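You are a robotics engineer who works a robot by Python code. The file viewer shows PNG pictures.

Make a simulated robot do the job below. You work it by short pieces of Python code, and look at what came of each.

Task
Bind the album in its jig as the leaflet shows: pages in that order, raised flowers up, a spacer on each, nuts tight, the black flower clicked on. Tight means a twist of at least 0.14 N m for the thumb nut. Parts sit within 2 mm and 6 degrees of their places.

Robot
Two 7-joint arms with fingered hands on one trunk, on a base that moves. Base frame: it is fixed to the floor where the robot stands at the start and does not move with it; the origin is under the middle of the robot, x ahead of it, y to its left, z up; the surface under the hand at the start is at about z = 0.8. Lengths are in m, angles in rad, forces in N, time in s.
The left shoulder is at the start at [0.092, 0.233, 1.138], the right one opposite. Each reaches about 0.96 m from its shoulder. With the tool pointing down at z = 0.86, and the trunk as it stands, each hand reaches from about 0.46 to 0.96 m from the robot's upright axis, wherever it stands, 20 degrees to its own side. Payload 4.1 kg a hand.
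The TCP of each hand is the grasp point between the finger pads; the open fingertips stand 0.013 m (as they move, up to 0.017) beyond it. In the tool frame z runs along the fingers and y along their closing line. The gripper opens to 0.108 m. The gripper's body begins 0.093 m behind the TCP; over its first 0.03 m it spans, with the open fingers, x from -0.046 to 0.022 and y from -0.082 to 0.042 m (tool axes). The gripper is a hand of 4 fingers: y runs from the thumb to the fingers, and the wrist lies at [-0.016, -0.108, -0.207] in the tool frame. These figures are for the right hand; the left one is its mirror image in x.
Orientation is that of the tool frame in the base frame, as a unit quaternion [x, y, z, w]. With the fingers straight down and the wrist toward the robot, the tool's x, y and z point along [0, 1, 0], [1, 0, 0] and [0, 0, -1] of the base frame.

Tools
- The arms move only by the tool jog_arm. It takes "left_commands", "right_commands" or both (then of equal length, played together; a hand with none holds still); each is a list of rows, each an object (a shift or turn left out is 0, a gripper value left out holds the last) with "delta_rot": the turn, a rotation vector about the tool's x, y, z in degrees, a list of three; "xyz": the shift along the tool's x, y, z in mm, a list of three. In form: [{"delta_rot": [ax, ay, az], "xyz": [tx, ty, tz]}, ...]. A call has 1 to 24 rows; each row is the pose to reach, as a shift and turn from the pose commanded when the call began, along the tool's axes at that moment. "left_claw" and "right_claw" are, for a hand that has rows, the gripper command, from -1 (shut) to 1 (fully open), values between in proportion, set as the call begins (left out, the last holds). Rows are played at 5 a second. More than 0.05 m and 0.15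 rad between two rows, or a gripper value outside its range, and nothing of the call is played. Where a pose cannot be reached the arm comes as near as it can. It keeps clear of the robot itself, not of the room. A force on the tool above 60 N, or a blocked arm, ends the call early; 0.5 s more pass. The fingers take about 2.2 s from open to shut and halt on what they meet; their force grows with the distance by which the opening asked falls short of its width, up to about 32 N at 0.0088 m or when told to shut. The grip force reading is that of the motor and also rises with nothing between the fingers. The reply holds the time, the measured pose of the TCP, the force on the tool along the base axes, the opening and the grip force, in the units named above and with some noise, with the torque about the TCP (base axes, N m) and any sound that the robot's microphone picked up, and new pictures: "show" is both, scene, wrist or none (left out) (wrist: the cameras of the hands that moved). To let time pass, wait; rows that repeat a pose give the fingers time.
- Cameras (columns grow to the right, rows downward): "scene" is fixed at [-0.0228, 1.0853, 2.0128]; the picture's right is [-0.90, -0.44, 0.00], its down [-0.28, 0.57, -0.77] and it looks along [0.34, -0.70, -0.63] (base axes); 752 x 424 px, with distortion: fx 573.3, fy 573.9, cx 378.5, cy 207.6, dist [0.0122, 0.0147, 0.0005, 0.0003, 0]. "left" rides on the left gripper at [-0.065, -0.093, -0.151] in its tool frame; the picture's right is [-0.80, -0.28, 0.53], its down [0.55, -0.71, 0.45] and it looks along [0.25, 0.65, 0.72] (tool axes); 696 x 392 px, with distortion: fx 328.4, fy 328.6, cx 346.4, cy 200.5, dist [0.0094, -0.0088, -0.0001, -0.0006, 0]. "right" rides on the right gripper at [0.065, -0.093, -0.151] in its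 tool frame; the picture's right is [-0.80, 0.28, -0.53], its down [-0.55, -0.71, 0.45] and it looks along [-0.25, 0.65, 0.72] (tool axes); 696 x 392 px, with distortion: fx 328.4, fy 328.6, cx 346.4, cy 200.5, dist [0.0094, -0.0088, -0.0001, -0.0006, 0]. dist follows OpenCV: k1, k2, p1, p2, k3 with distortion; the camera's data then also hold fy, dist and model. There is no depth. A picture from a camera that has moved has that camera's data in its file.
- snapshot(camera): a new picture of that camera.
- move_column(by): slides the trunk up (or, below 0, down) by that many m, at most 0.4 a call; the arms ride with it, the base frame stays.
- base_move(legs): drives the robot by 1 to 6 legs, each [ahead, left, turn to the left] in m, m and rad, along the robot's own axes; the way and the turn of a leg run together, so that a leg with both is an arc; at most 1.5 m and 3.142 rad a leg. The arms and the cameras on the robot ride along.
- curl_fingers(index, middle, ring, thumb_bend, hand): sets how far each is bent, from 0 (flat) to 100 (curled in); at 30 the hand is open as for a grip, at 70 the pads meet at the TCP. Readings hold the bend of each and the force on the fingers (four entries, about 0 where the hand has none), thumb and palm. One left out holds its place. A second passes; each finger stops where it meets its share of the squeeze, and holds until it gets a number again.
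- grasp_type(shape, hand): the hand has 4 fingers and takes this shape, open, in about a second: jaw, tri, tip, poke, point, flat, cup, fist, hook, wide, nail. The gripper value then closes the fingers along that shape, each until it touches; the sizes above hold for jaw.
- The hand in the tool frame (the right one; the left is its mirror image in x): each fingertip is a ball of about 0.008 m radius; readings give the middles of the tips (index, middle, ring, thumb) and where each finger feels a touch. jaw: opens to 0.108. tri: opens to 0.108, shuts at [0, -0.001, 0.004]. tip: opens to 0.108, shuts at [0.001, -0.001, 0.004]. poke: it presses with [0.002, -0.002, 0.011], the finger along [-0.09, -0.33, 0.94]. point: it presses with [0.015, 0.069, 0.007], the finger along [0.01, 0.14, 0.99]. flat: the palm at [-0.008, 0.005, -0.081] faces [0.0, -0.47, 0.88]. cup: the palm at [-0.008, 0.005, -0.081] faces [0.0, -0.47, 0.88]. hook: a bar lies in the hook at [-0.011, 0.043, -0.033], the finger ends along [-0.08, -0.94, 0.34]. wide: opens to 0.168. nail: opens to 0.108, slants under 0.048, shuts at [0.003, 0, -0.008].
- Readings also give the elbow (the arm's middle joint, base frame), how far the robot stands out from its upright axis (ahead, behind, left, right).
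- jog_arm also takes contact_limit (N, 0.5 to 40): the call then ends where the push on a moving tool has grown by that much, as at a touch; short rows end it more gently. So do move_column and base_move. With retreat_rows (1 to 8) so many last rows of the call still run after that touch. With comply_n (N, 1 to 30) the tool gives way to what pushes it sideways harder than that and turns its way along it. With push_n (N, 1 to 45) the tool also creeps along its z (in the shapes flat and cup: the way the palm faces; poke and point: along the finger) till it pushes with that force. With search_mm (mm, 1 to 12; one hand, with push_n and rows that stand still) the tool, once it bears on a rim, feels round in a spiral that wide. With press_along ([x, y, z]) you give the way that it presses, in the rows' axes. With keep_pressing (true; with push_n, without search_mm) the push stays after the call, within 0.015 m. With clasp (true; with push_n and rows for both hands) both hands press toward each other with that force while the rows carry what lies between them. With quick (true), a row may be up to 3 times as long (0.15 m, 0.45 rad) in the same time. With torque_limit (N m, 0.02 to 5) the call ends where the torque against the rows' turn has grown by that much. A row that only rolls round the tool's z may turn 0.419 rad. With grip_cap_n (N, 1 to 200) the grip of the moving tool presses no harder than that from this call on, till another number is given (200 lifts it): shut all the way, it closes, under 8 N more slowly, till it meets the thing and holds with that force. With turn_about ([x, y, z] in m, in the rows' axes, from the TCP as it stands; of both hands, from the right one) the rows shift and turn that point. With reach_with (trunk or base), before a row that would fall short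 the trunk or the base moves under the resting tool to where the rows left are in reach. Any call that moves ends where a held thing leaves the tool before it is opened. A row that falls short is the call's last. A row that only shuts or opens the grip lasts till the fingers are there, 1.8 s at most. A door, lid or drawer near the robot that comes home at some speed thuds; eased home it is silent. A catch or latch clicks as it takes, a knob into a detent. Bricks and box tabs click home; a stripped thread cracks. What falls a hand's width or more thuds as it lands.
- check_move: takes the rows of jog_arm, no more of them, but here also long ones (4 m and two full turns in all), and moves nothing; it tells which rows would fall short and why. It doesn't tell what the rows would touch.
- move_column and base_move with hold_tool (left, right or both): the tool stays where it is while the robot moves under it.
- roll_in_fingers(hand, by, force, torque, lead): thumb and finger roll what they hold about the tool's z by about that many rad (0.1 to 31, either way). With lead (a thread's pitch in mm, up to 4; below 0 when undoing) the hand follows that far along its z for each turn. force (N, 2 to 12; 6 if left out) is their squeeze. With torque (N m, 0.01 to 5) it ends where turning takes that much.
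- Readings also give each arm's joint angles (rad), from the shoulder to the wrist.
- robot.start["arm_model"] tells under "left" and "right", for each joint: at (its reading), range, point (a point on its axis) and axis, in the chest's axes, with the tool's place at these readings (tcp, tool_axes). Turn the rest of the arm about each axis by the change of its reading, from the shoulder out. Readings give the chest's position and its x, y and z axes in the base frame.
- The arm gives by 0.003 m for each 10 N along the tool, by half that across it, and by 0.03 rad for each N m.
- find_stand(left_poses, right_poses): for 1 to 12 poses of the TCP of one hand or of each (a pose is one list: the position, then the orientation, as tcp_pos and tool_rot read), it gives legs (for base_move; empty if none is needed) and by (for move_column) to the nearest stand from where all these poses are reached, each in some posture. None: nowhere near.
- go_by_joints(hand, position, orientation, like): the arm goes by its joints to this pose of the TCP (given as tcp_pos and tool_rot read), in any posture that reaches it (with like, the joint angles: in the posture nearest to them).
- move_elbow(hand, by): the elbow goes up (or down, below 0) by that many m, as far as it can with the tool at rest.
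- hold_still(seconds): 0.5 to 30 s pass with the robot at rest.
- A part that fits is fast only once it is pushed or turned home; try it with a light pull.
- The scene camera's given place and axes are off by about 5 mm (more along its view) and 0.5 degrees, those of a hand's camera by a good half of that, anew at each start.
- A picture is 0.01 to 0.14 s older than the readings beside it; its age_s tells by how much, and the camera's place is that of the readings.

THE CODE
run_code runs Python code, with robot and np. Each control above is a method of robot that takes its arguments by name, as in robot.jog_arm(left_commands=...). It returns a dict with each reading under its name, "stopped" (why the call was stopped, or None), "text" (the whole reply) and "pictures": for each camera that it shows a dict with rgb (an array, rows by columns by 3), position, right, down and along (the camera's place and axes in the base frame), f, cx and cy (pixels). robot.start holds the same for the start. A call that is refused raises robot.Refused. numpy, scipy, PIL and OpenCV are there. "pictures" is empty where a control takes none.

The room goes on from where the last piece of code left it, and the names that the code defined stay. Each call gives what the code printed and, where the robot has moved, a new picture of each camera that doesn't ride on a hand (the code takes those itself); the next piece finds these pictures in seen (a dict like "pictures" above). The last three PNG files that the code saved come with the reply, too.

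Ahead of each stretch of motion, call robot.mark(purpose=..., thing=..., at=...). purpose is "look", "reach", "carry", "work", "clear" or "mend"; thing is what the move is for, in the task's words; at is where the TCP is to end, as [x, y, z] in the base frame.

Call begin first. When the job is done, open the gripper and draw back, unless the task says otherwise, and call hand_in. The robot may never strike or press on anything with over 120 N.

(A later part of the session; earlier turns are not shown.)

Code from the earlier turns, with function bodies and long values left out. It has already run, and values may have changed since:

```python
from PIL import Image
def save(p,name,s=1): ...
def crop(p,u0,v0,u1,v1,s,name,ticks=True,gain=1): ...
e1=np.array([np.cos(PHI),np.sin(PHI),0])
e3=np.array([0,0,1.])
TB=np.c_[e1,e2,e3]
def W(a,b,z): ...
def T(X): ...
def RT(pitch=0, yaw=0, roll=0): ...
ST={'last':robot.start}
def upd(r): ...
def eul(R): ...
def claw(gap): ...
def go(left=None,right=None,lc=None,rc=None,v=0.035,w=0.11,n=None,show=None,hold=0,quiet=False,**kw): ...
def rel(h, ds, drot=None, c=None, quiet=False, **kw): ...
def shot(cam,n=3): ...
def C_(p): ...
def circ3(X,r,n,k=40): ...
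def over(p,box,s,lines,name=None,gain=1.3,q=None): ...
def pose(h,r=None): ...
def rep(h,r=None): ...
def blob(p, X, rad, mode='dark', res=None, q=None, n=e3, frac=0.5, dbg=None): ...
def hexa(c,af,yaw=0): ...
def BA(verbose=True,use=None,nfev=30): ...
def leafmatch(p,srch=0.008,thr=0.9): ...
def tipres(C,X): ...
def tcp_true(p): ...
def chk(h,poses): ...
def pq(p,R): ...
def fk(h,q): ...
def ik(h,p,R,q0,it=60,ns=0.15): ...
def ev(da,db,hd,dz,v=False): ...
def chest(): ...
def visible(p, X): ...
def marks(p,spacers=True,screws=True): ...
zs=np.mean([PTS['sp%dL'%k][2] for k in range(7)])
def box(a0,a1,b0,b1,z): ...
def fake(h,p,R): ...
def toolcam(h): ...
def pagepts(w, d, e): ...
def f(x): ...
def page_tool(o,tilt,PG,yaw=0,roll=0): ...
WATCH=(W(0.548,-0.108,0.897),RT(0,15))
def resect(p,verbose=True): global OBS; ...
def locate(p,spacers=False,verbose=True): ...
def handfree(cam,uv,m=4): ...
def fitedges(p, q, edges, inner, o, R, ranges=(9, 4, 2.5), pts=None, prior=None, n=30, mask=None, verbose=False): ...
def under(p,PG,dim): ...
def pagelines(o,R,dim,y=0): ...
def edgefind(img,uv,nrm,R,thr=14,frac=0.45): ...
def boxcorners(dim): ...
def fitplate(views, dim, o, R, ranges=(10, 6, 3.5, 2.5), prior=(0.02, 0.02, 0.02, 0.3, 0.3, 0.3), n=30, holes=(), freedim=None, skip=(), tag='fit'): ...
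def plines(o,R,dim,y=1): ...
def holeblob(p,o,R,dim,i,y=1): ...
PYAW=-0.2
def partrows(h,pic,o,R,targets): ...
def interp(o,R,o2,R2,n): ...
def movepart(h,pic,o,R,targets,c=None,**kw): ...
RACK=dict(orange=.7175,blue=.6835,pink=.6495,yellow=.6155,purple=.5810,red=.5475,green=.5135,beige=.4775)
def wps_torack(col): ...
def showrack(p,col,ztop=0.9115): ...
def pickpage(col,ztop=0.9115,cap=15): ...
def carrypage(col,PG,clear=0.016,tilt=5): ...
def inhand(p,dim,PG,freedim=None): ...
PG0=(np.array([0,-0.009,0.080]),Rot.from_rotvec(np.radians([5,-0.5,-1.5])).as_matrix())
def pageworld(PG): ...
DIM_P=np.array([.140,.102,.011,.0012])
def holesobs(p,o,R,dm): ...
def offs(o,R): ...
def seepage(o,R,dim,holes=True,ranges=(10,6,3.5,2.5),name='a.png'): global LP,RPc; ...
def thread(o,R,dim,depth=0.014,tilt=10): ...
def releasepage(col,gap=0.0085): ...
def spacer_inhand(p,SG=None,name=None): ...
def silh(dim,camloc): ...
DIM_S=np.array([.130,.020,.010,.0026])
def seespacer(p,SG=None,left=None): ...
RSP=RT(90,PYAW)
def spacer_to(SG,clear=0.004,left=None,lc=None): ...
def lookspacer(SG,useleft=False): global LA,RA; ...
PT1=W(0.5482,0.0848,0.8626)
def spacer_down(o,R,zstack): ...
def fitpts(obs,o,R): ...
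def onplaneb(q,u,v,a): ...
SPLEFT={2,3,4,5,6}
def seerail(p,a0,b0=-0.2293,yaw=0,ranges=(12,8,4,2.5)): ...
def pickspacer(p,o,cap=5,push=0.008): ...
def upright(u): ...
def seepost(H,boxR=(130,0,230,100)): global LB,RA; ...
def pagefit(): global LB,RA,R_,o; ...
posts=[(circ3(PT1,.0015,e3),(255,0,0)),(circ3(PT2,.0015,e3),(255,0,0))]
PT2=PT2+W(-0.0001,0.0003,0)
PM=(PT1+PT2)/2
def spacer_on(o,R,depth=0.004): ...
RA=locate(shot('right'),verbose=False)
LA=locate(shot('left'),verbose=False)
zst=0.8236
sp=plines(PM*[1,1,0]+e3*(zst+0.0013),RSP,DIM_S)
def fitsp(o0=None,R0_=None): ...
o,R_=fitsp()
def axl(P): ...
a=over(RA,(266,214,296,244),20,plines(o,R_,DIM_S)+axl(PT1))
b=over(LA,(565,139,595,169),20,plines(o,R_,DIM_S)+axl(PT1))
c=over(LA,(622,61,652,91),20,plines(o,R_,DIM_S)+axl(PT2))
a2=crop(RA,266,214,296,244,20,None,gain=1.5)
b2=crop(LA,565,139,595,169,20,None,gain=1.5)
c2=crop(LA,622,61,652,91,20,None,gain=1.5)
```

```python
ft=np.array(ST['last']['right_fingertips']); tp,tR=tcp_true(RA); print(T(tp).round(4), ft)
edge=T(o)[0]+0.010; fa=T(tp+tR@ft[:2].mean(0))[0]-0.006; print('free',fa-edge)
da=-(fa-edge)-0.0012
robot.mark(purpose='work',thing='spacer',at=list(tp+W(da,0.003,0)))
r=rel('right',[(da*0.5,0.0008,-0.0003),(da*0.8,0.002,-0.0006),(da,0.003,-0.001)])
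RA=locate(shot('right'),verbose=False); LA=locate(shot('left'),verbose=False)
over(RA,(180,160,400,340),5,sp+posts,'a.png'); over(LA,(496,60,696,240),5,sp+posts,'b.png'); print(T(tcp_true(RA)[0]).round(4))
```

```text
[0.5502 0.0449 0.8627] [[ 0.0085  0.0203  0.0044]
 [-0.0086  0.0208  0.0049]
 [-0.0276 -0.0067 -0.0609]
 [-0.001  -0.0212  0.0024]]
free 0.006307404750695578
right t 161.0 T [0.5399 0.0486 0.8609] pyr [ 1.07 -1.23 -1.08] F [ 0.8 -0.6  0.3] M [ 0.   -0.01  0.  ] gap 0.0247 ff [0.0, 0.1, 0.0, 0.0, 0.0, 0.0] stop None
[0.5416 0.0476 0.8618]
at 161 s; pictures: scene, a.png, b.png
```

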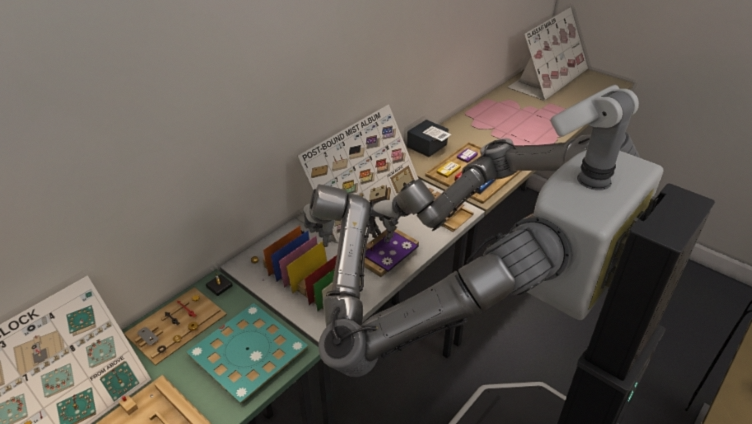

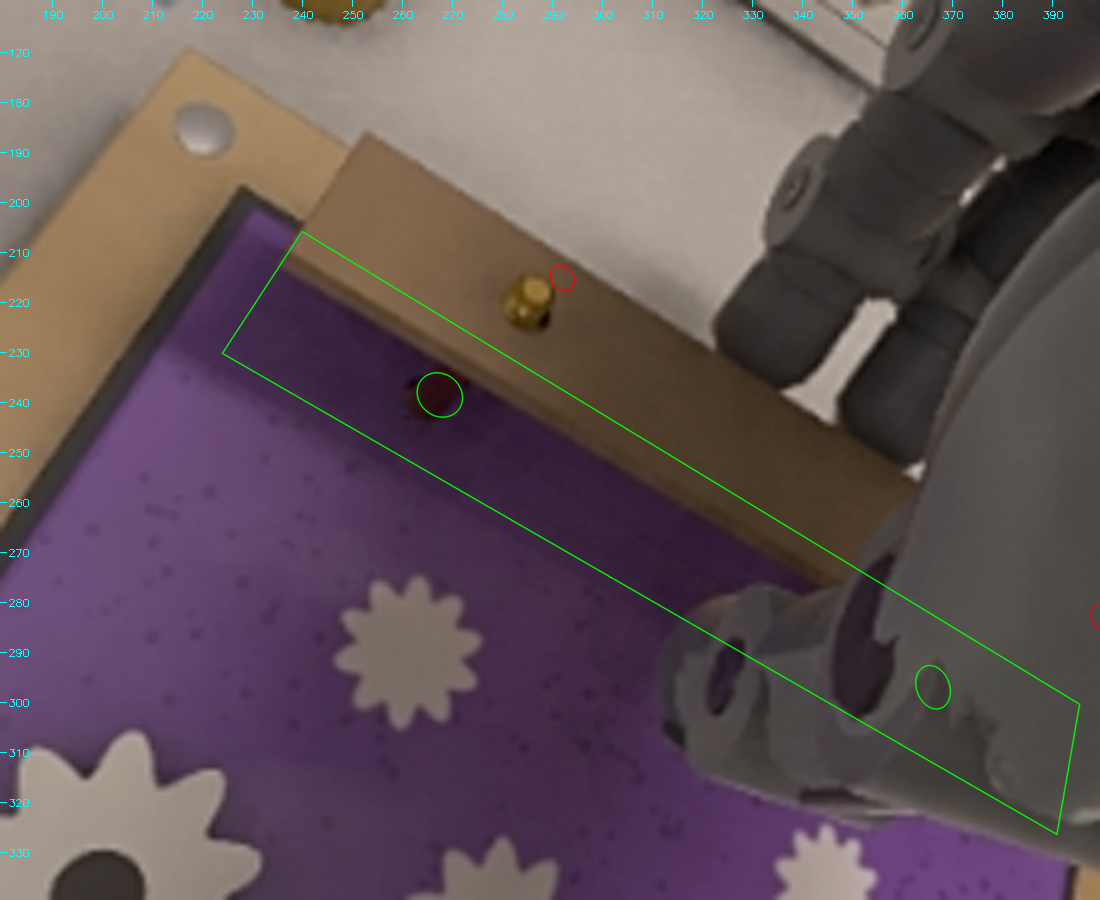

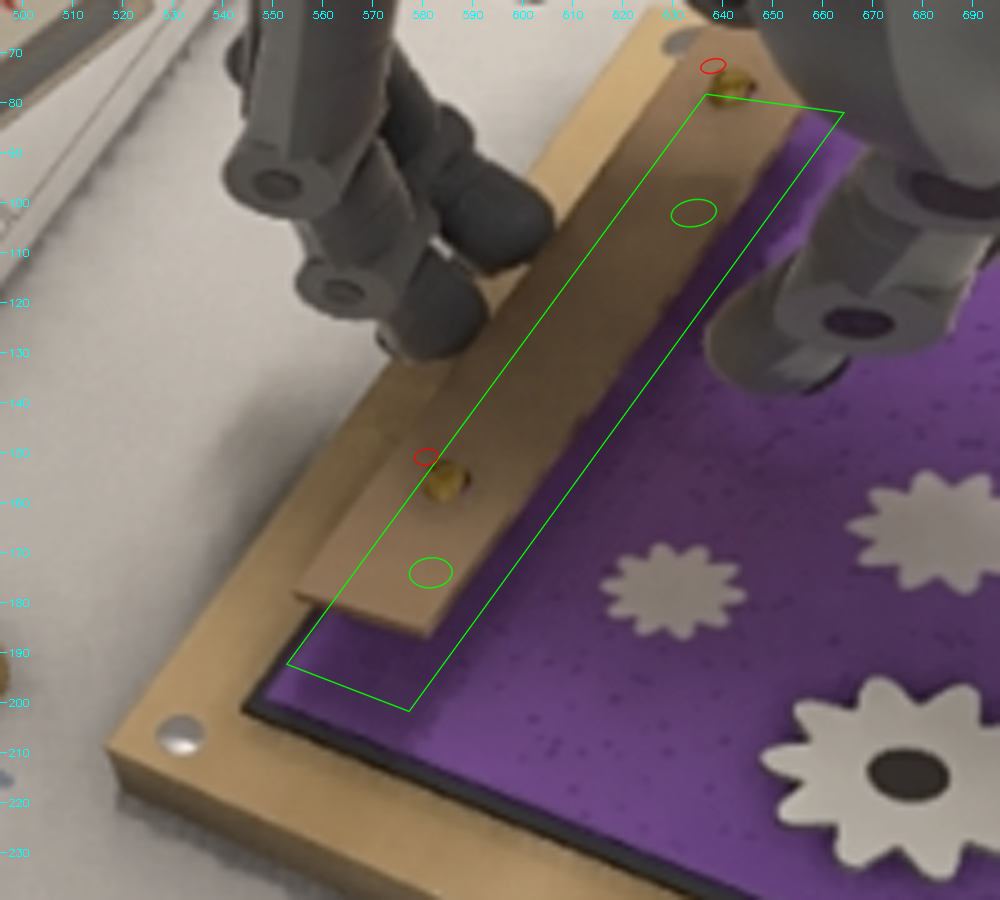

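```python
tp,tR=tcp_true(RA); d=np.array([0.5490,0.0455,0.8608])-T(tp)
robot.mark(purpose='mend',thing='spacer',at=list(tp+TB@d))
r=rel('right',[d*0.5,d])
RA=locate(shot('right'),verbose=False); LA=locate(shot('left'),verbose=False); print(T(tcp_true(RA)[0]).round(4))
o,R_=fitsp()
a=over(RA,(266,214,296,244),20,plines(o,R_,DIM_S)+axl(PT1)); b=over(LA,(565,139,595,169),20,plines(o,R_,DIM_S)+axl(PT1)); c=over(LA,(622,61,652,91),20,plines(o,R_,DIM_S)+axl(PT2))
a2=crop(RA,266,214,296,244,20,None,gain=1.5); b2=crop(LA,565,139,595,169,20,None,gain=1.5); c2=crop(LA,622,61,652,91,20,None,gain=1.5)
Image.fromarray(np.vstack([np.hstack([a,b,c]),np.hstack([a2,b2,c2])])).save('c.png')
over(LA,(496,60,696,240),5,sp+posts,'b.png')
```

```text
right t 161.7 T [0.5475 0.0467 0.8599] pyr [ 1.21 -1.24 -1.02] F [0.5 0.1 0.2] M [-0.01 -0.01  0.03] gap 0.0247 ff [0.0, 0.1, 0.1, 0.0, 0.0, 0.1] stop None
[0.5482 0.046  0.8604]
[81.03 -1.49 -2.96] R [ 3.1 -5.9 -9.2] L [  4.8  -5.5 -13.4] [(24, 20, 0.23), (30, 17, 0.52)]
at 162 s; pictures: scene, c.png, b.png
```

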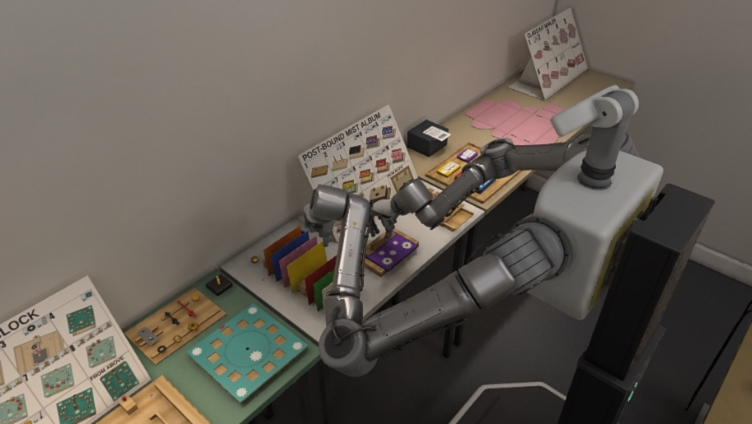

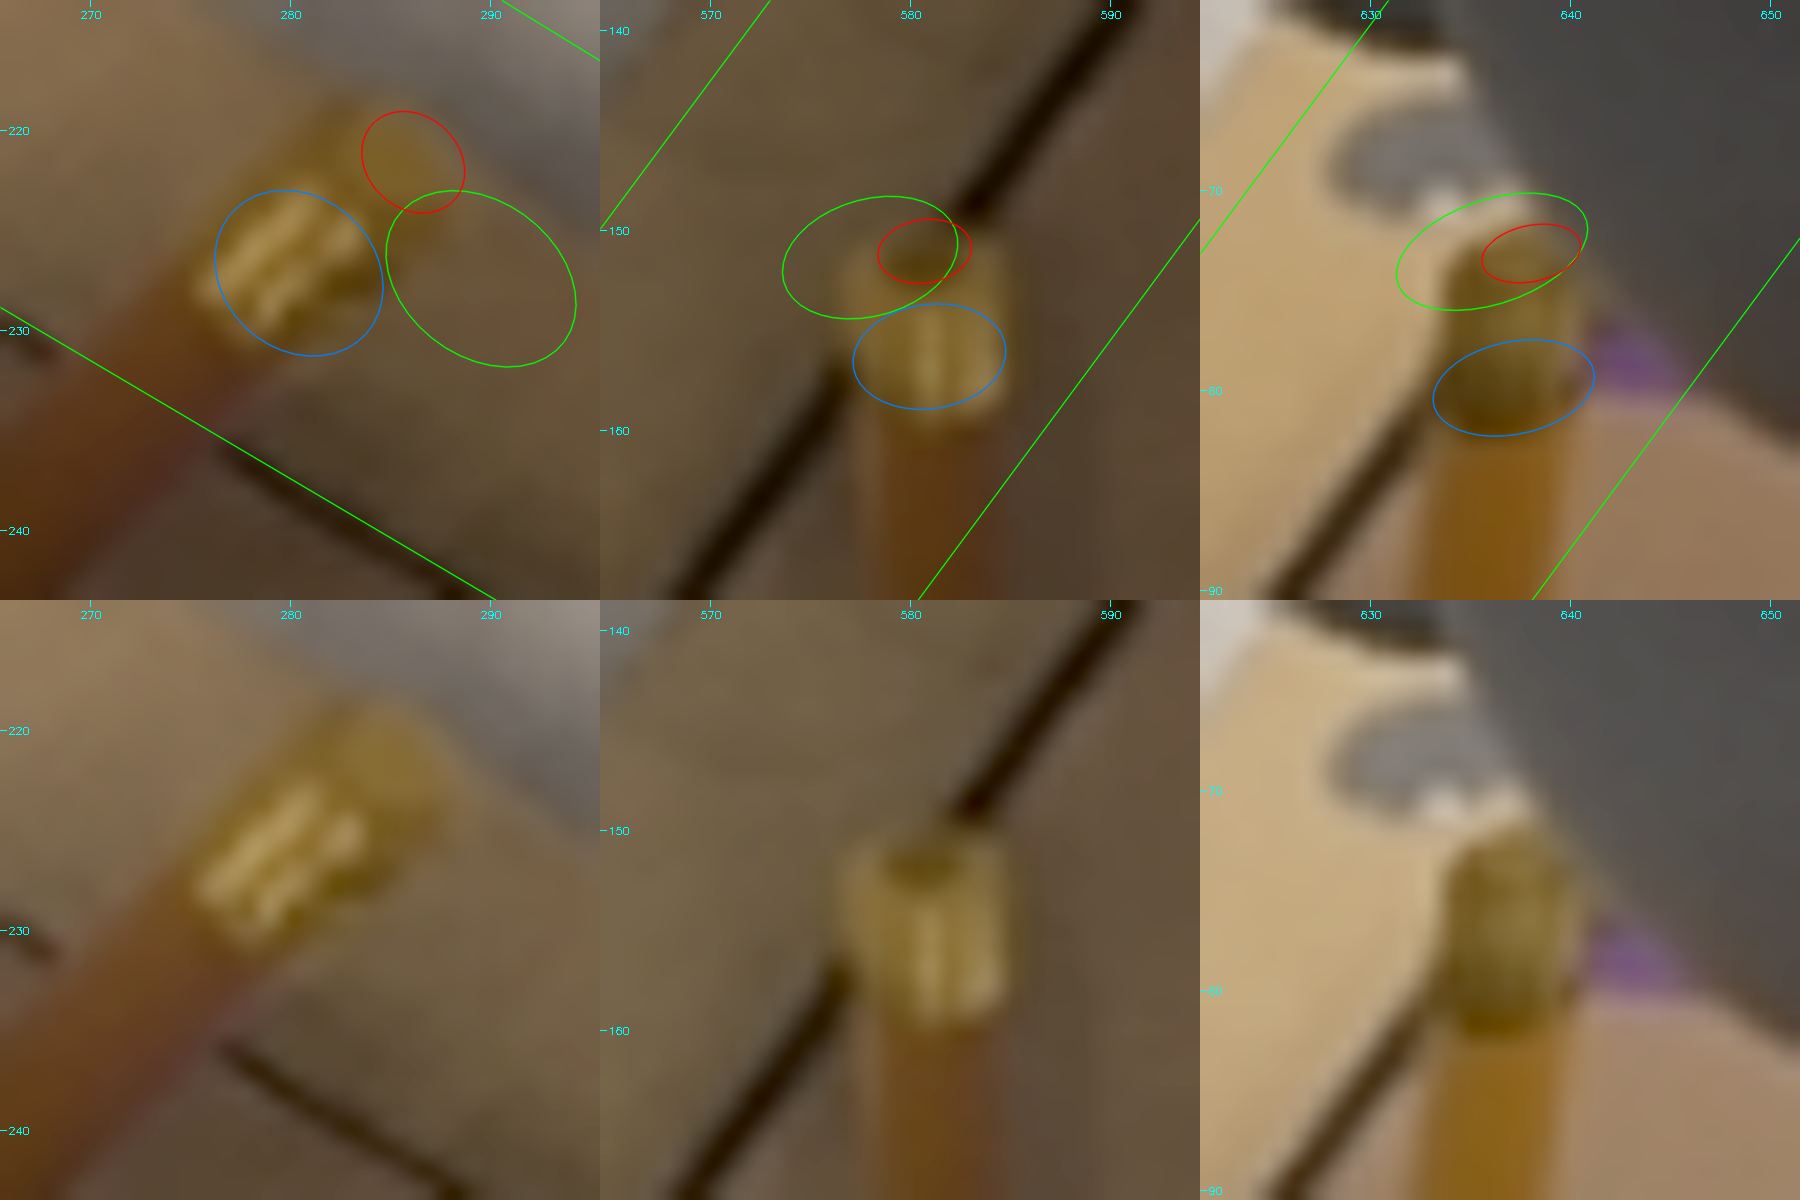

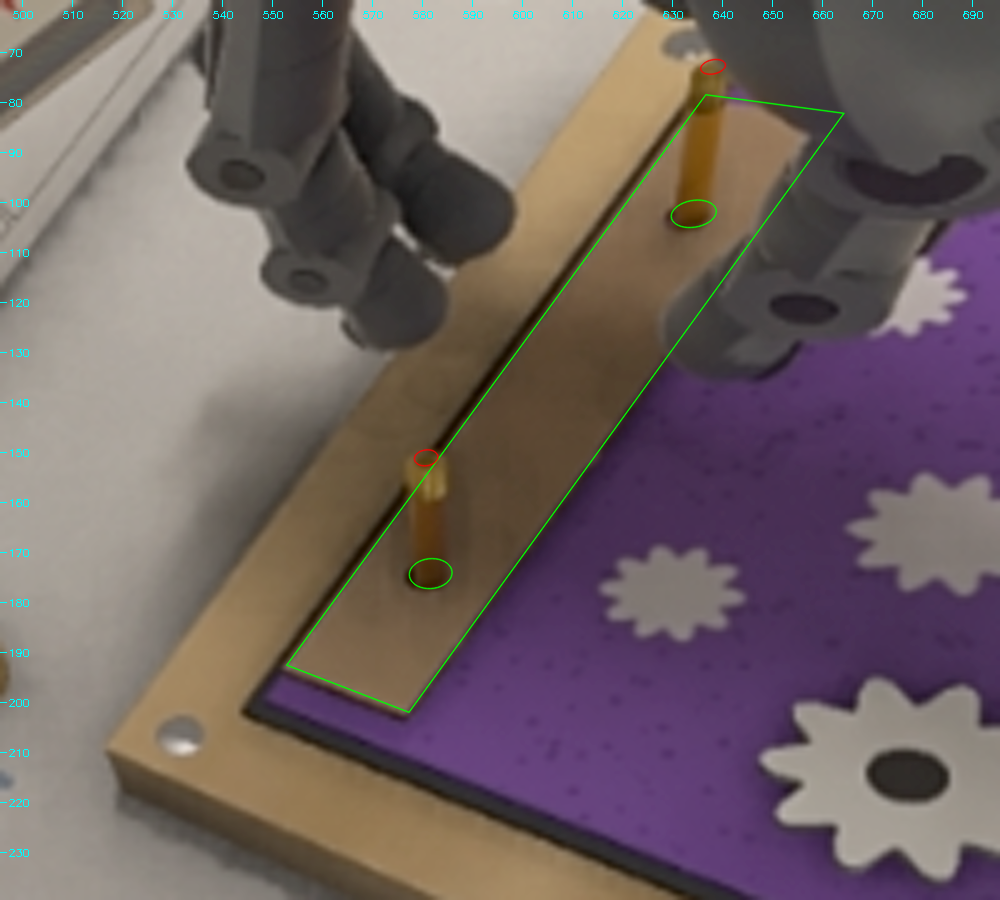

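```python
def wps_blue(col):
    return W(RACK[col],0.283,0.936)
RP=RT(-1)
robot.mark(purpose='reach',thing='blue page',at=list(W(RACK['blue'],0.283,0.906)))
r=upd(robot.grasp_type(shape='tri',hand='left'))
SPA={1:0.476,2:0.5067,3:0.5395,4:0.5724,5:0.6054,6:0.6384}
def wps_torail(i):
    a=SPA[i]-0.004
    return [(W(0.547,0.03,0.888),RT(0.5)),(W(0.5*(a+0.547),-0.10,0.885),RT(0.5)),(W(a,-0.205,0.855),RT(0.5)),(W(a,-0.229,0.837),RT(0.5))]
r=go(left=[(W(0.65,0.278,0.975),RT(0,-6)),(W(RACK['blue'],0.283,0.938),RP)],right=wps_torail(1),lc=claw(0.008),v=0.035)
LP=shot('left'); showrack(LP,'blue')
RA=locate(shot('right'),True); o,R_,st=seerail(RA,SPA[1]); print(T(o).round(4),eul(R_),st,T(tcp_true(RA)[0]).round(4))
over(RA,(180,130,420,340),4,plines(o,R_,DIM_S),'b.png'); save(LP,'c.png',2)
```

```text
left t 166.0 T [0.6832 0.2837 0.9351] pyr [-1.03  0.01  0.17] F [ 0.5 -0.3  0.1] M [-0.01  0.01 -0.05] gap 0.0091 ff [0.0, 0.1, 0.0, 0.0, 0.1, 0.0] stop None
right t 166.0 T [ 0.4744 -0.2298  0.8374] pyr [ 0.42  0.39 -0.06] F [-0.8 -0.5  0. ] M [0.04 0.01 0.  ] gap 0.0247 ff [0.1, 0.0, 0.1, 0.0, 0.0, 0.0] stop None
resect right 11 rms 0.14 [ 1.3 -0.5  0.3] [ 0.01 -0.01 -0.14]
[ 0.4778 -0.2297  0.8132] [ 8.999e+01  1.030e+00 -3.000e-02] [(117, 110, 0.08)] [ 0.4757 -0.2303  0.8376]
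at 166 s; pictures: scene, a.png, b.png, c.png
```

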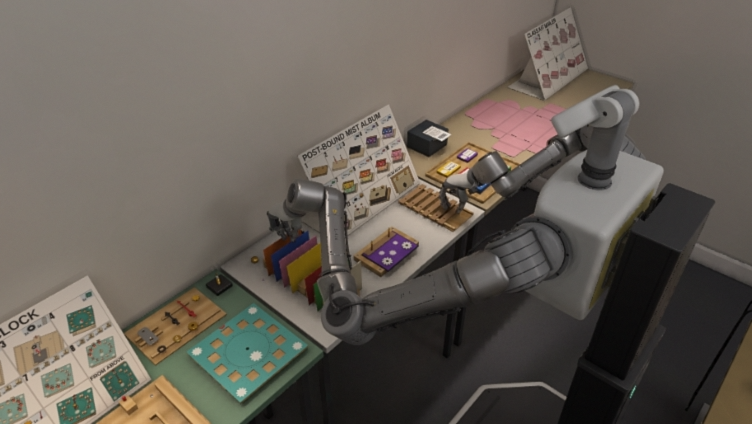

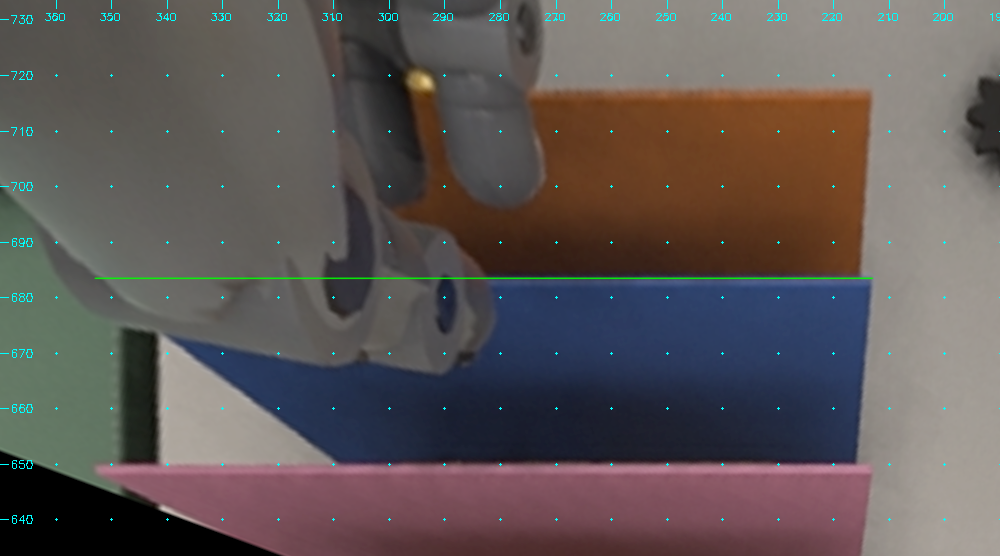

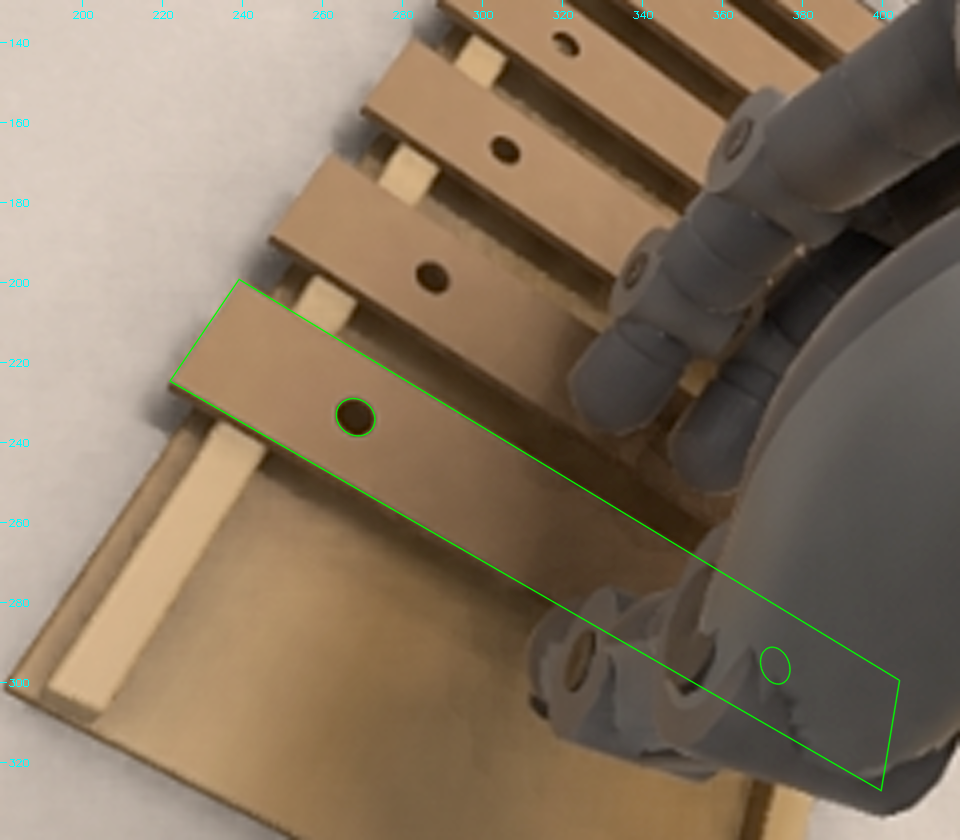

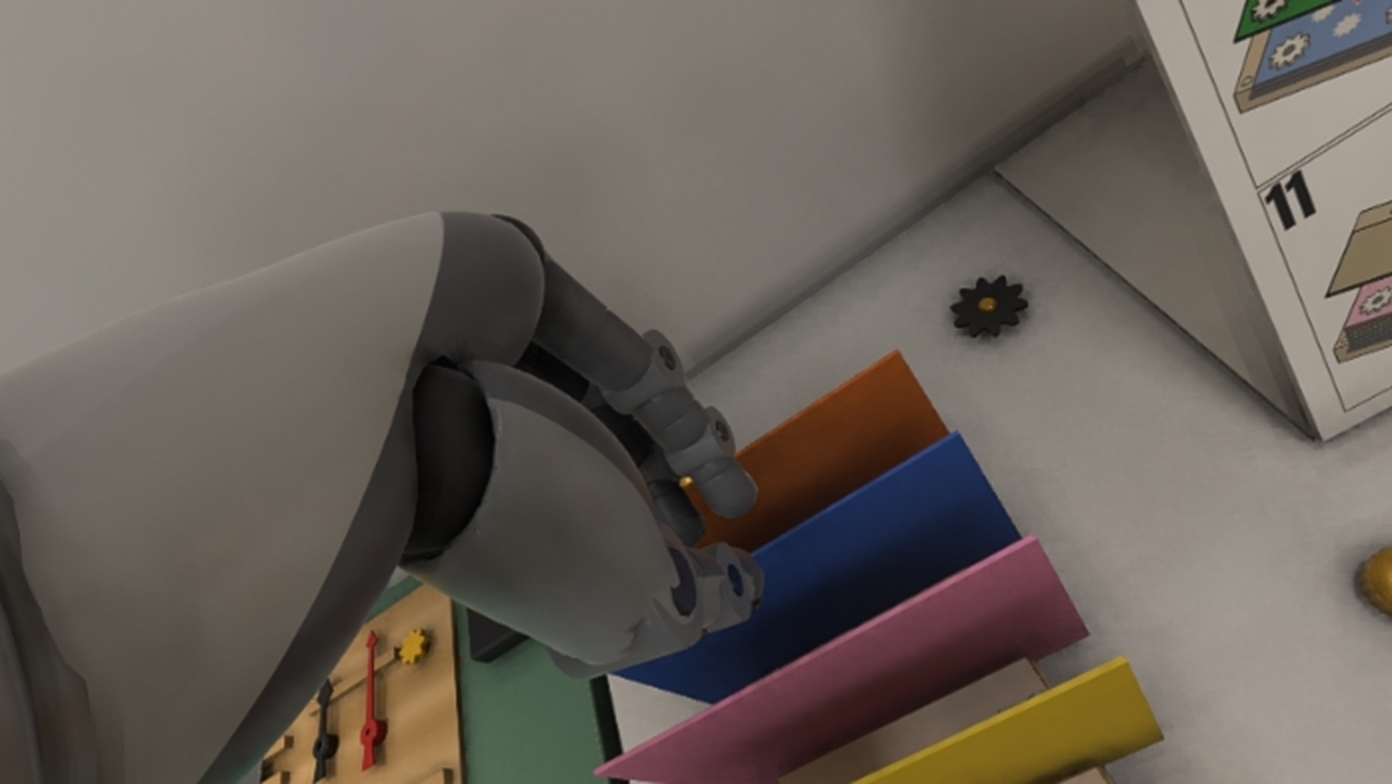

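```python
print(zs,SPLEFT)
def rows_of(h,ds):
    p,R=pose(h); return [{'xyz':[float(v) for v in R.T@TB@np.array(d,float)*1000]} for d in ds]
def spacer_rows(p,o,off=0.0148,z0=0.8245,push=0.008):
    tp=T(tcp_true(p)[0]); c=T(o); fy=0.5*ST['last']['right_finger_gap']+0.0075
    d1=np.array([c[0]+off-fy,c[1],z0])-tp; end=np.array([c[0]+0.0153-push-fy,c[1],0.8187])-tp
    mid=lambda s,z: np.r_[(d1+(end-d1)*s)[:2],z-tp[2]]
    return [d1*[1,1,0.55],d1,mid(0.5,0.8232),mid(1,0.8220),end]
def page_rows(col,ztop=0.9115,da=0.0):
    tp=T(pose('left')[0]); d=np.array([RACK[col]+da,0.2828,ztop-0.0055])-tp
    return [d*[0.6,0.6,0.17],d*[1,1,0.45],d*[1,1,0.72],d*[1,1,0.92],d]
SPLEFT.discard(2)
robot.mark(purpose='reach',thing='blue page',at=list(W(RACK['blue'],0.283,0.906)))
r=rel('left',page_rows('blue',da=-0.0003),grip_cap_n=15)
robot.mark(purpose='reach',thing='spacer',at=list(W(T(o)[0]-0.012,-0.2297,0.8187)))
r=rel('right',spacer_rows(RA,o-e1*0.0004,off=0.0137,z0=0.8255))
z4=[{'xyz':[0,0,0]}]*4
r=upd(robot.jog_arm(left_commands=z4,right_commands=z4,left_claw=-1,right_claw=-1)); rep('left'); rep('right')
LP=shot('left'); RA=locate(shot('right'),True); save(LP,'a.png',2); save(RA,'b.png',2)
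```

```text
0.8158194979319131 {2, 3, 4, 5, 6}
left t 167.4 T [0.6826 0.2839 0.907 ] pyr [-1.08 -0.19  0.3 ] F [ 0.  -0.4 -0.1] M [ 0.01 -0.02  0.03] gap 0.0091 ff [0.1, 0.1, 0.0, 0.0, 0.0, 0.1] stop None
right t 168.8 T [ 0.4646 -0.2284  0.824 ] pyr [ 1.21  0.32 -0.07] F [ 3.6 -1.9 13.1] M [-0.08 -0.24  0.01] gap 0.0262 ff [2.0, 10.7, 0.1, 0.1, 0.0, 0.0] stop None
  extra {'right_touch': [[0.0085, 0.0152, 0.0093], [-0.0094, 0.0169, 0.0086], None, None]}
left t 170.9 T [0.6826 0.2834 0.9071] pyr [-0.99 -0.07  0.18] F [0.1 0.1 0. ] M [-0.01 -0.03 -0.05] gap 0.0004 ff [6.5, 5.9, 0.0, 0.0, 12.3, 0.0] stop None
  extra {'left_touch': [[-0.0102, 0.0007, 0.003], [0.0094, -0.0001, 0.0026], None, [-0.0017, -0.0014, 0.0033]], 'right_touch': [[0.0096, 0.0128, 0.0072], [-0.0098, 0.0127, 0.0088], None, [0.001, -0.0068, 0.008]]}
right t 170.9 T [ 0.4634 -0.2275  0.8223] pyr [ 0.99  0.33 -0.07] F [ 2.6 -0.3 11.2] M [-0.07 -0.12  0.01] gap 0.0175 ff [0.7, 9.6, 0.0, 0.1, 2.8, 0.1] stop None
  extra {'left_touch': [[-0.0102, 0.0007, 0.003], [0.0094, -0.0001, 0.0026], None, [-0.0017, -0.0014, 0.0033]], 'right_touch': [[0.0096, 0.0128, 0.0072], [-0.0098, 0.0127, 0.0088], None, [0.001, -0.0068, 0.008]]}
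resect right 11 rms 0.21 [ 1.1 -0.1  1.6] [0.   0.03 0.01]
at 171 s; pictures: scene, a.png, b.png
```

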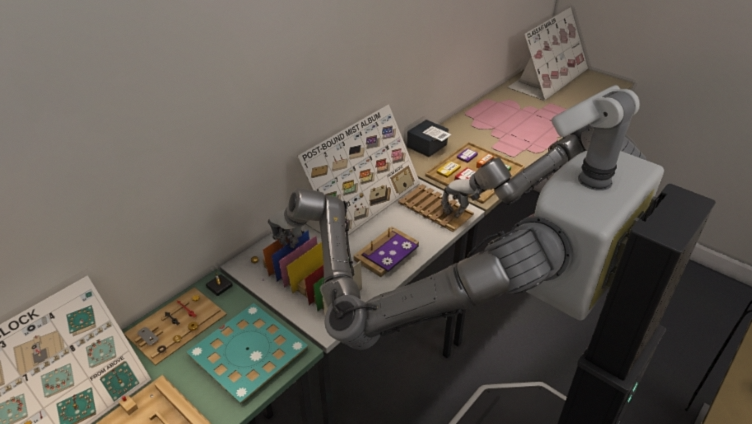

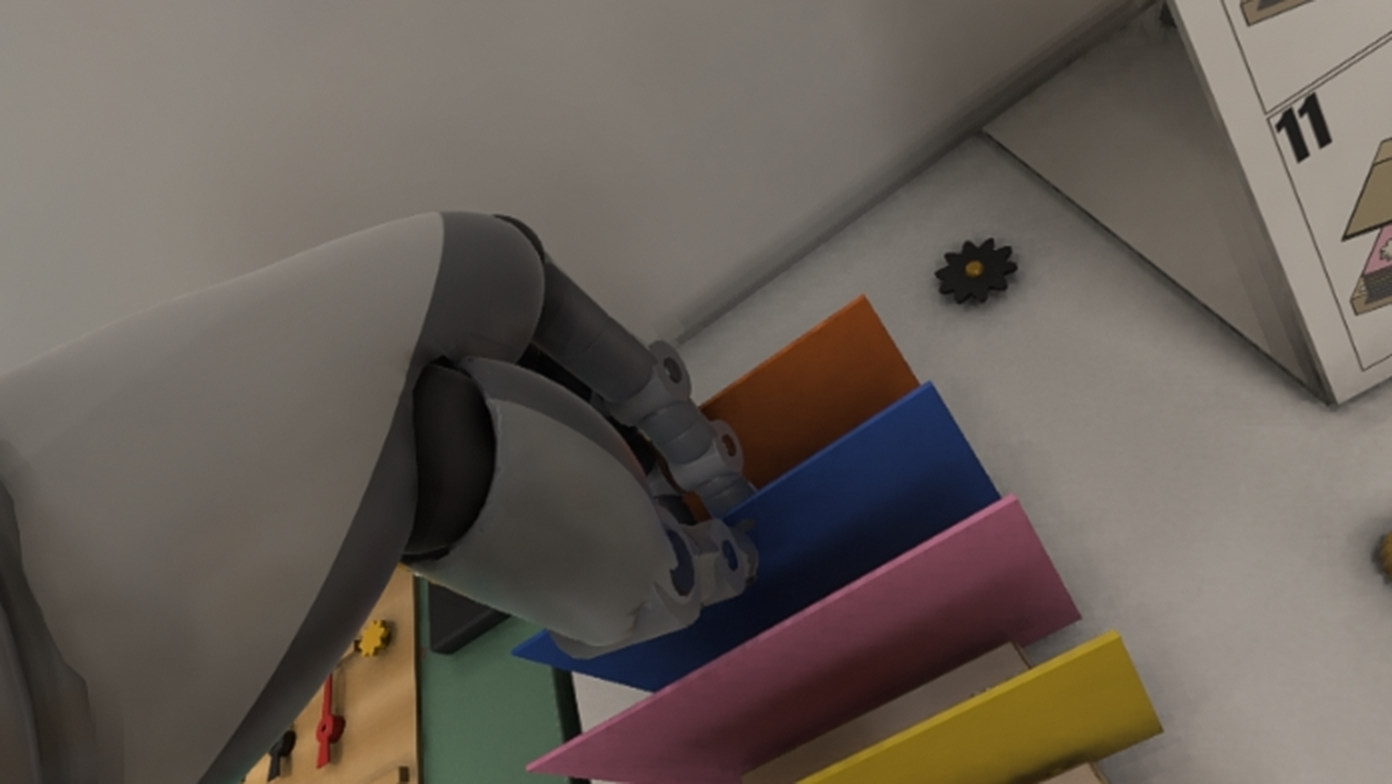

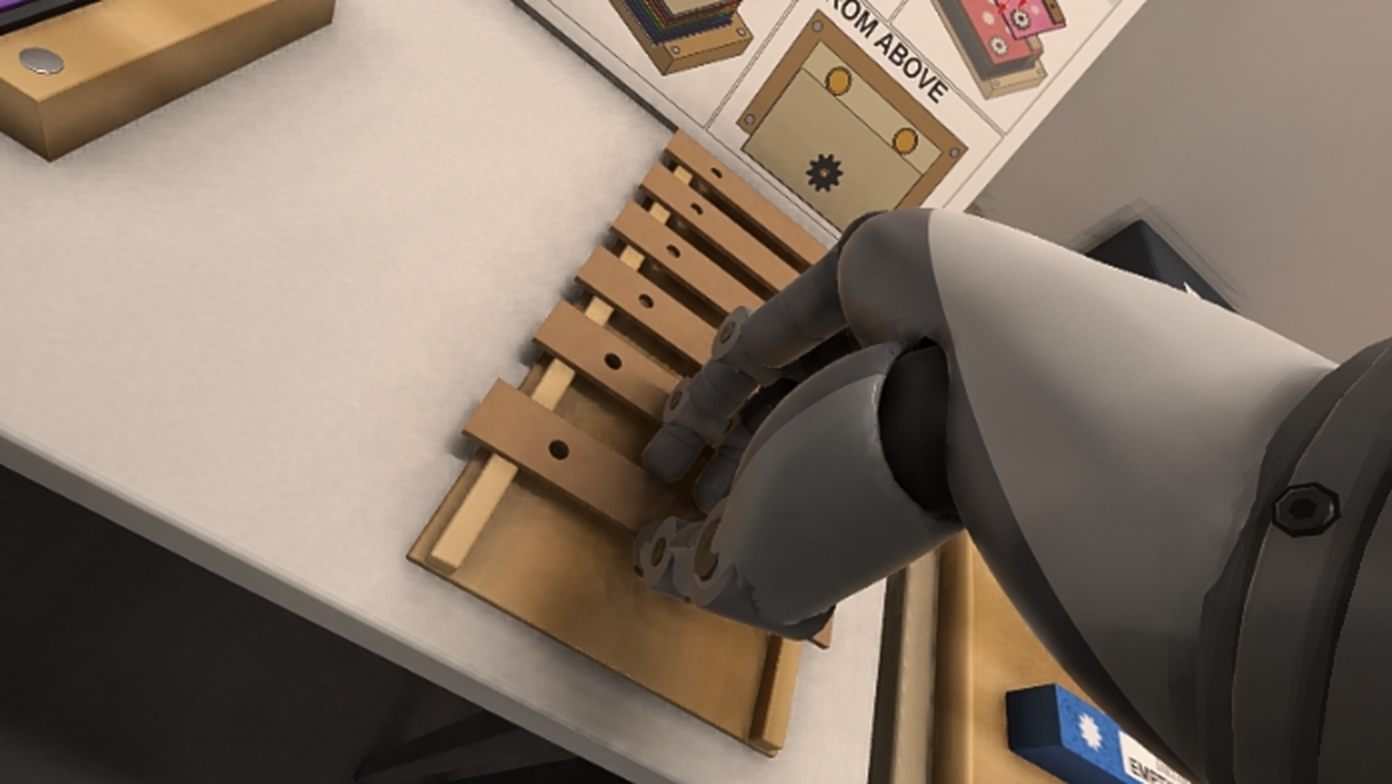

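```python
o,R_,st=seerail(RA,0.468); tp=T(tcp_true(RA)[0]); print(T(o).round(4),eul(R_),st,tp.round(4))
o2,R2,st2=seerail(RA,0.5067,ranges=(5,3,2.5)); print(T(o2).round(4),eul(R2),st2)
over(RA,(180,130,420,340),4,plines(o,R_,DIM_S)+plines(o2,R2,DIM_S),'b.png')
robot.mark(purpose='reach',thing='spacer',at=list(W(T(o)[0]-0.003,-0.2297,0.8187)))
r=rel('right',[(0,0,0.005),(0,0,0.0075)])
r=rel('right',[(0,0,0),(0,0,0)],c=claw(0.025))
RA=locate(shot('right'),True); o,R_,st=seerail(RA,T(o)[0]); tp=T(tcp_true(RA)[0]); print(T(o).round(4),eul(R_),st,tp.round(4),r['right_fingertips'])
```

```text
[ 0.4669 -0.2277  0.8132] [ 8.996e+01  4.200e-01 -7.000e-02] [(100, 97, 0.1)] [ 0.4645 -0.2275  0.8239]
[ 0.5061 -0.2291  0.8132] [90.   -0.11 -0.  ] [(97, 97, 0.08)]
right t 171.8 T [ 0.4617 -0.2268  0.8249] pyr [0.41 0.27 0.07] F [ 0.1 -1.2  1.5] M [-0.03 -0.03 -0.04] gap 0.0164 ff [0.0, 1.2, 0.1, 0.0, 1.2, 0.0] stop None
  extra {'left_touch': [[-0.01, 0.0003, 0.003], [0.0101, 0.0016, 0.0035], None, [0.0, -0.0002, 0.002]], 'right_touch': [None, [-0.0079, 0.0134, 0.0101], None, [-0.0019, -0.0071, 0.0097]]}
right t 173.3 T [ 0.4613 -0.2268  0.8247] pyr [0.39 0.26 0.08] F [0.1 0.  0.5] M [ 0.01  0.01 -0.03] gap 0.0261 ff [0.0, 0.0, 0.0, 0.0, 0.0, 0.1] stop None
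  extra {'left_touch': [[-0.01, 0.0011, 0.0035], [0.0097, 0.0013, 0.0025], None, [-0.001, -0.0007, 0.0035]]}
resect right 11 rms 0.15 [ 1.  -0.6  0.7] [-0.    0.01  0.01]
[ 0.4648 -0.2273  0.8132] [ 8.999e+01 -3.500e-01 -6.000e-02] [(101, 101, 0.1)] [ 0.4623 -0.2274  0.8255] [[0.0087, 0.0194, 0.004], [-0.0089, 0.0206, 0.0045], [-0.0272, -0.0085, -0.0586], [-0.0009, -0.0204, 0.0029]]
at 173 s; pictures: scene, b.png
```

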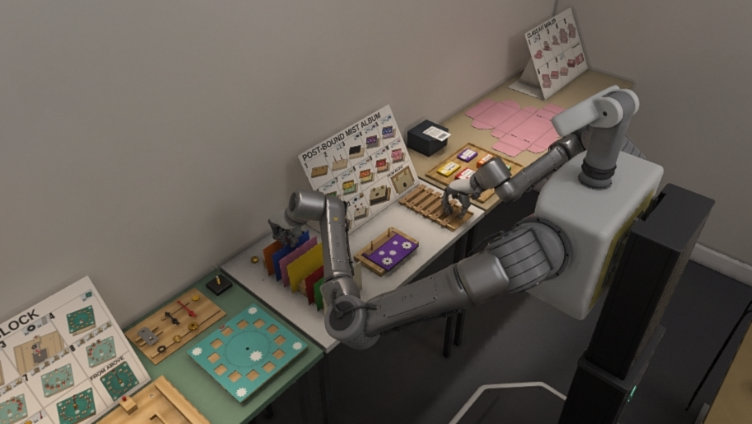

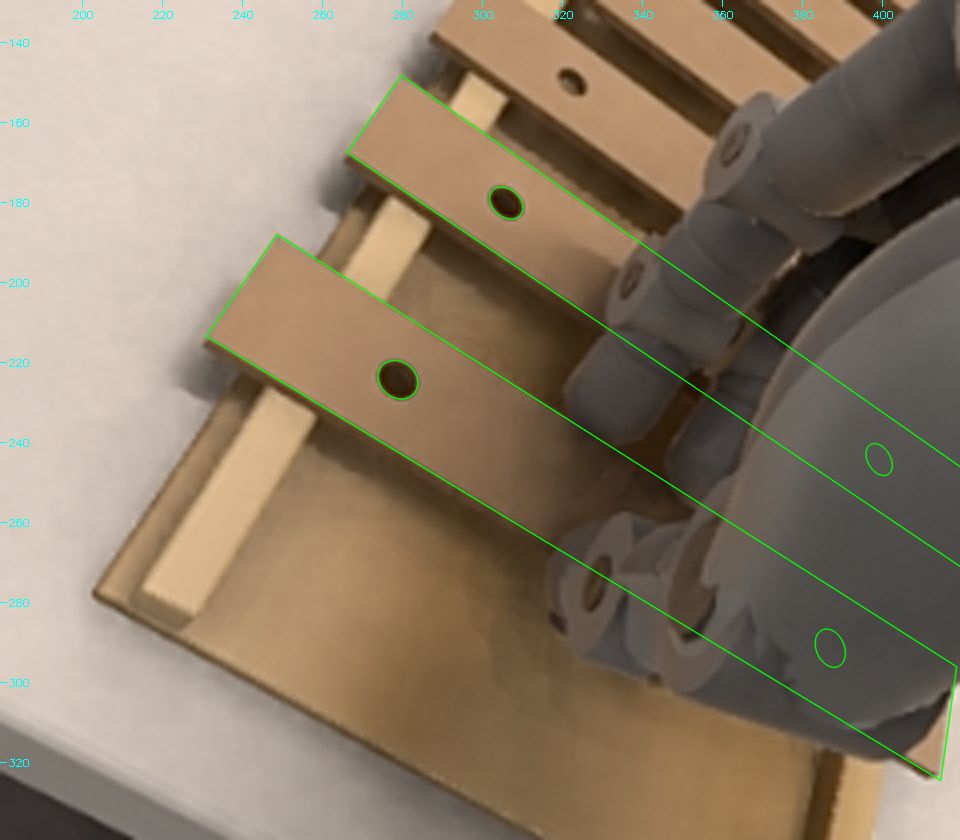

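```python
d=np.array([T(o)[0]-0.0012,T(o)[1],0.8188])-tp
r=rel('right',[d*[1,1,0.55],d])
r=rel('right',[(0,0,0)]*4,c=-1); print(r['right_fingertips'])
RA=locate(shot('right'),True); o,R_,SG=seespacer(RA)
over(RA,(180,130,420,340),4,plines(o,R_,DIM_S),'b.png')
```

```text
right t 174.2 T [ 0.4618 -0.2286  0.8183] pyr [0.39 0.2  0.05] F [-0.3 -0.6  0.1] M [ 0.02 -0.05  0.01] gap 0.0261 ff [0.0, 0.1, 0.0, 0.0, 0.0, 0.0] stop None
  extra {'left_touch': [[-0.0102, 0.0005, 0.0034], [0.0097, 0.0006, 0.0027], None, [-0.0013, -0.0009, 0.0023]]}
right t 176.1 T [ 0.4618 -0.2286  0.8184] pyr [0.38 0.2  0.05] F [ 0.  -0.1  0.5] M [0.04 0.02 0.02] gap 0.0178 ff [2.1, 2.5, 0.1, 0.0, 4.5, 0.1] stop None
  extra {'left_touch': [[-0.0096, 0.0006, 0.0031], [0.0086, 0.0008, 0.0023], None, [-0.0008, -0.0011, 0.0016]], 'right_touch': [[0.01, 0.0098, 0.0045], [-0.0097, 0.009, 0.004], None, [-0.0015, -0.0097, 0.0043]]}
[[0.0092, 0.0167, 0.004], [-0.0098, 0.015, 0.0038], [-0.0271, -0.0051, -0.069], [0.0006, -0.017, 0.0034]]
resect right 6 rms 0.14 [2.2 0.7 1.5] [-0.03 -0.01  0.  ]
spacer in hand [ 0.8 -1.3  6.1] [ 0.53 -2.76 -0.64] [(100, 100, 0.08)] 1 | world [89.89 -2.54 -0.58] R [ -86.8 -272.4  -48.4] L [ -83.6 -272.   -49.2]
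at 176 s; pictures: scene, b.png
```

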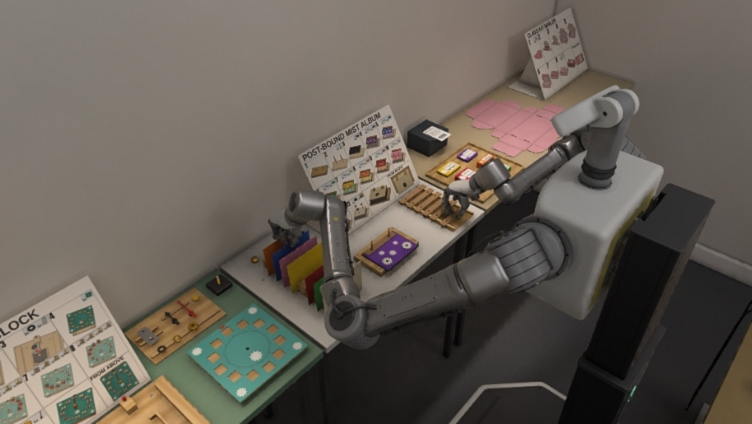

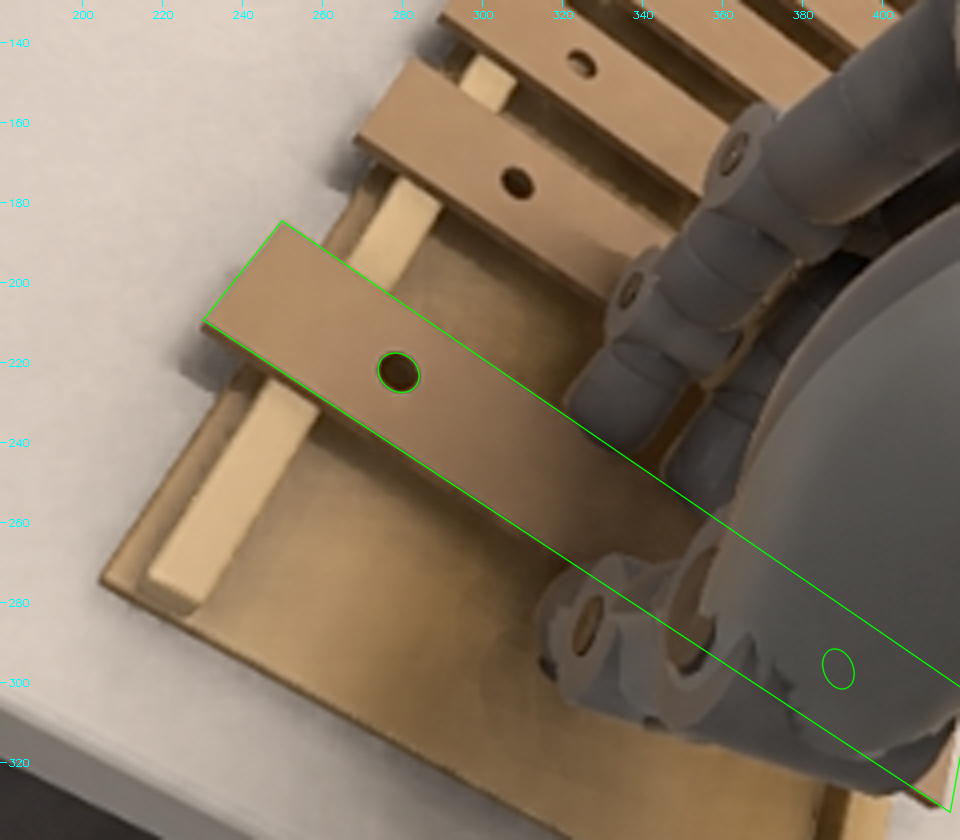

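```python
PG0=(np.array([0,-0.0095,0.0862]),PG0[1])
def carryboth(col,PG,clear=0.016,tilt=5,right=True):
    a=RACK[col]; pt,Rt=page_tool(PM+e3*clear,tilt,PG,PYAW)
    robot.mark(purpose='carry',thing=col+' page',at=list(pt))
    w=[(W(a,0.283,0.965),RP),(W(a-0.002,0.279,1.022),RP),(W(0.5*a+0.27,0.20,1.044),RT(24)),(W(0.517,0.115,0.997),RT(58)),(W(0.472,0.058,0.927),RT(85)),(pt,Rt)]
    wr=None
    if right is True:
        p,R=pose('right'); wr=[(p+e3*0.025,R),(0.5*(p+WATCH[0])*[1,1,0]+e3*0.885,RT(0,8)),WATCH]
    elif right: wr=right
    return go(left=w,right=wr,v=0.04,w=0.125)
r=carryboth('blue',PG0)
PG,_=inhand(shot('left'),DIM_P,PG0)
o,R_=seepage(*pageworld(PG),DIM_P)
```

```text
left t 180.1 T [0.4625 0.0433 0.8915] pyr [89.77  0.32  1.31] F [ 0.7 -0.2  0. ] M [-0.03 -0.01  0.02] gap 0.0007 ff [6.2, 5.4, 0.0, 0.0, 11.8, 0.0] stop None
  extra {'left_touch': [[-0.01, 0.001, 0.003], [0.008, 0.0005, 0.0033], None, [-0.0016, 0.0, 0.0032]], 'right_touch': [[0.0084, 0.0104, 0.005], [-0.0092, 0.0089, 0.0052], None, [-0.0011, -0.0105, 0.006]]}
right t 180.1 T [ 0.5484 -0.1095  0.899 ] pyr [ 0.08 14.84  0.07] F [-0.   0.1 -0.1] M [0.02 0.01 0.01] gap 0.0166 ff [1.7, 2.0, 0.1, 0.1, 3.3, 0.0] stop None
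  extra {'left_touch': [[-0.01, 0.001, 0.003], [0.008, 0.0005, 0.0033], None, [-0.0016, 0.0, 0.0032]], 'right_touch': [[0.0084, 0.0104, 0.005], [-0.0092, 0.0089, 0.0052], None, [-0.0011, -0.0105, 0.006]]}
inhand [ -2.  -11.1  85.5] [ 6.37 -0.7  -1.41] [(100, 99, 0.07)] [0.14   0.102  0.011  0.0012]
  left cam [83.41 -0.33 -0.16] R [-1.4 -2.8 17.6] L [-1.3 -2.3 17.3] [(100, 99, 0.07)] 
  right cam [ 8.304e+01 -3.300e-01  5.000e-02] R [-0.8 -2.5 17.4] L [-0.8 -2.  17.5] [(66, 57, 0.08)] 2
at 180 s; pictures: scene, a.png
```

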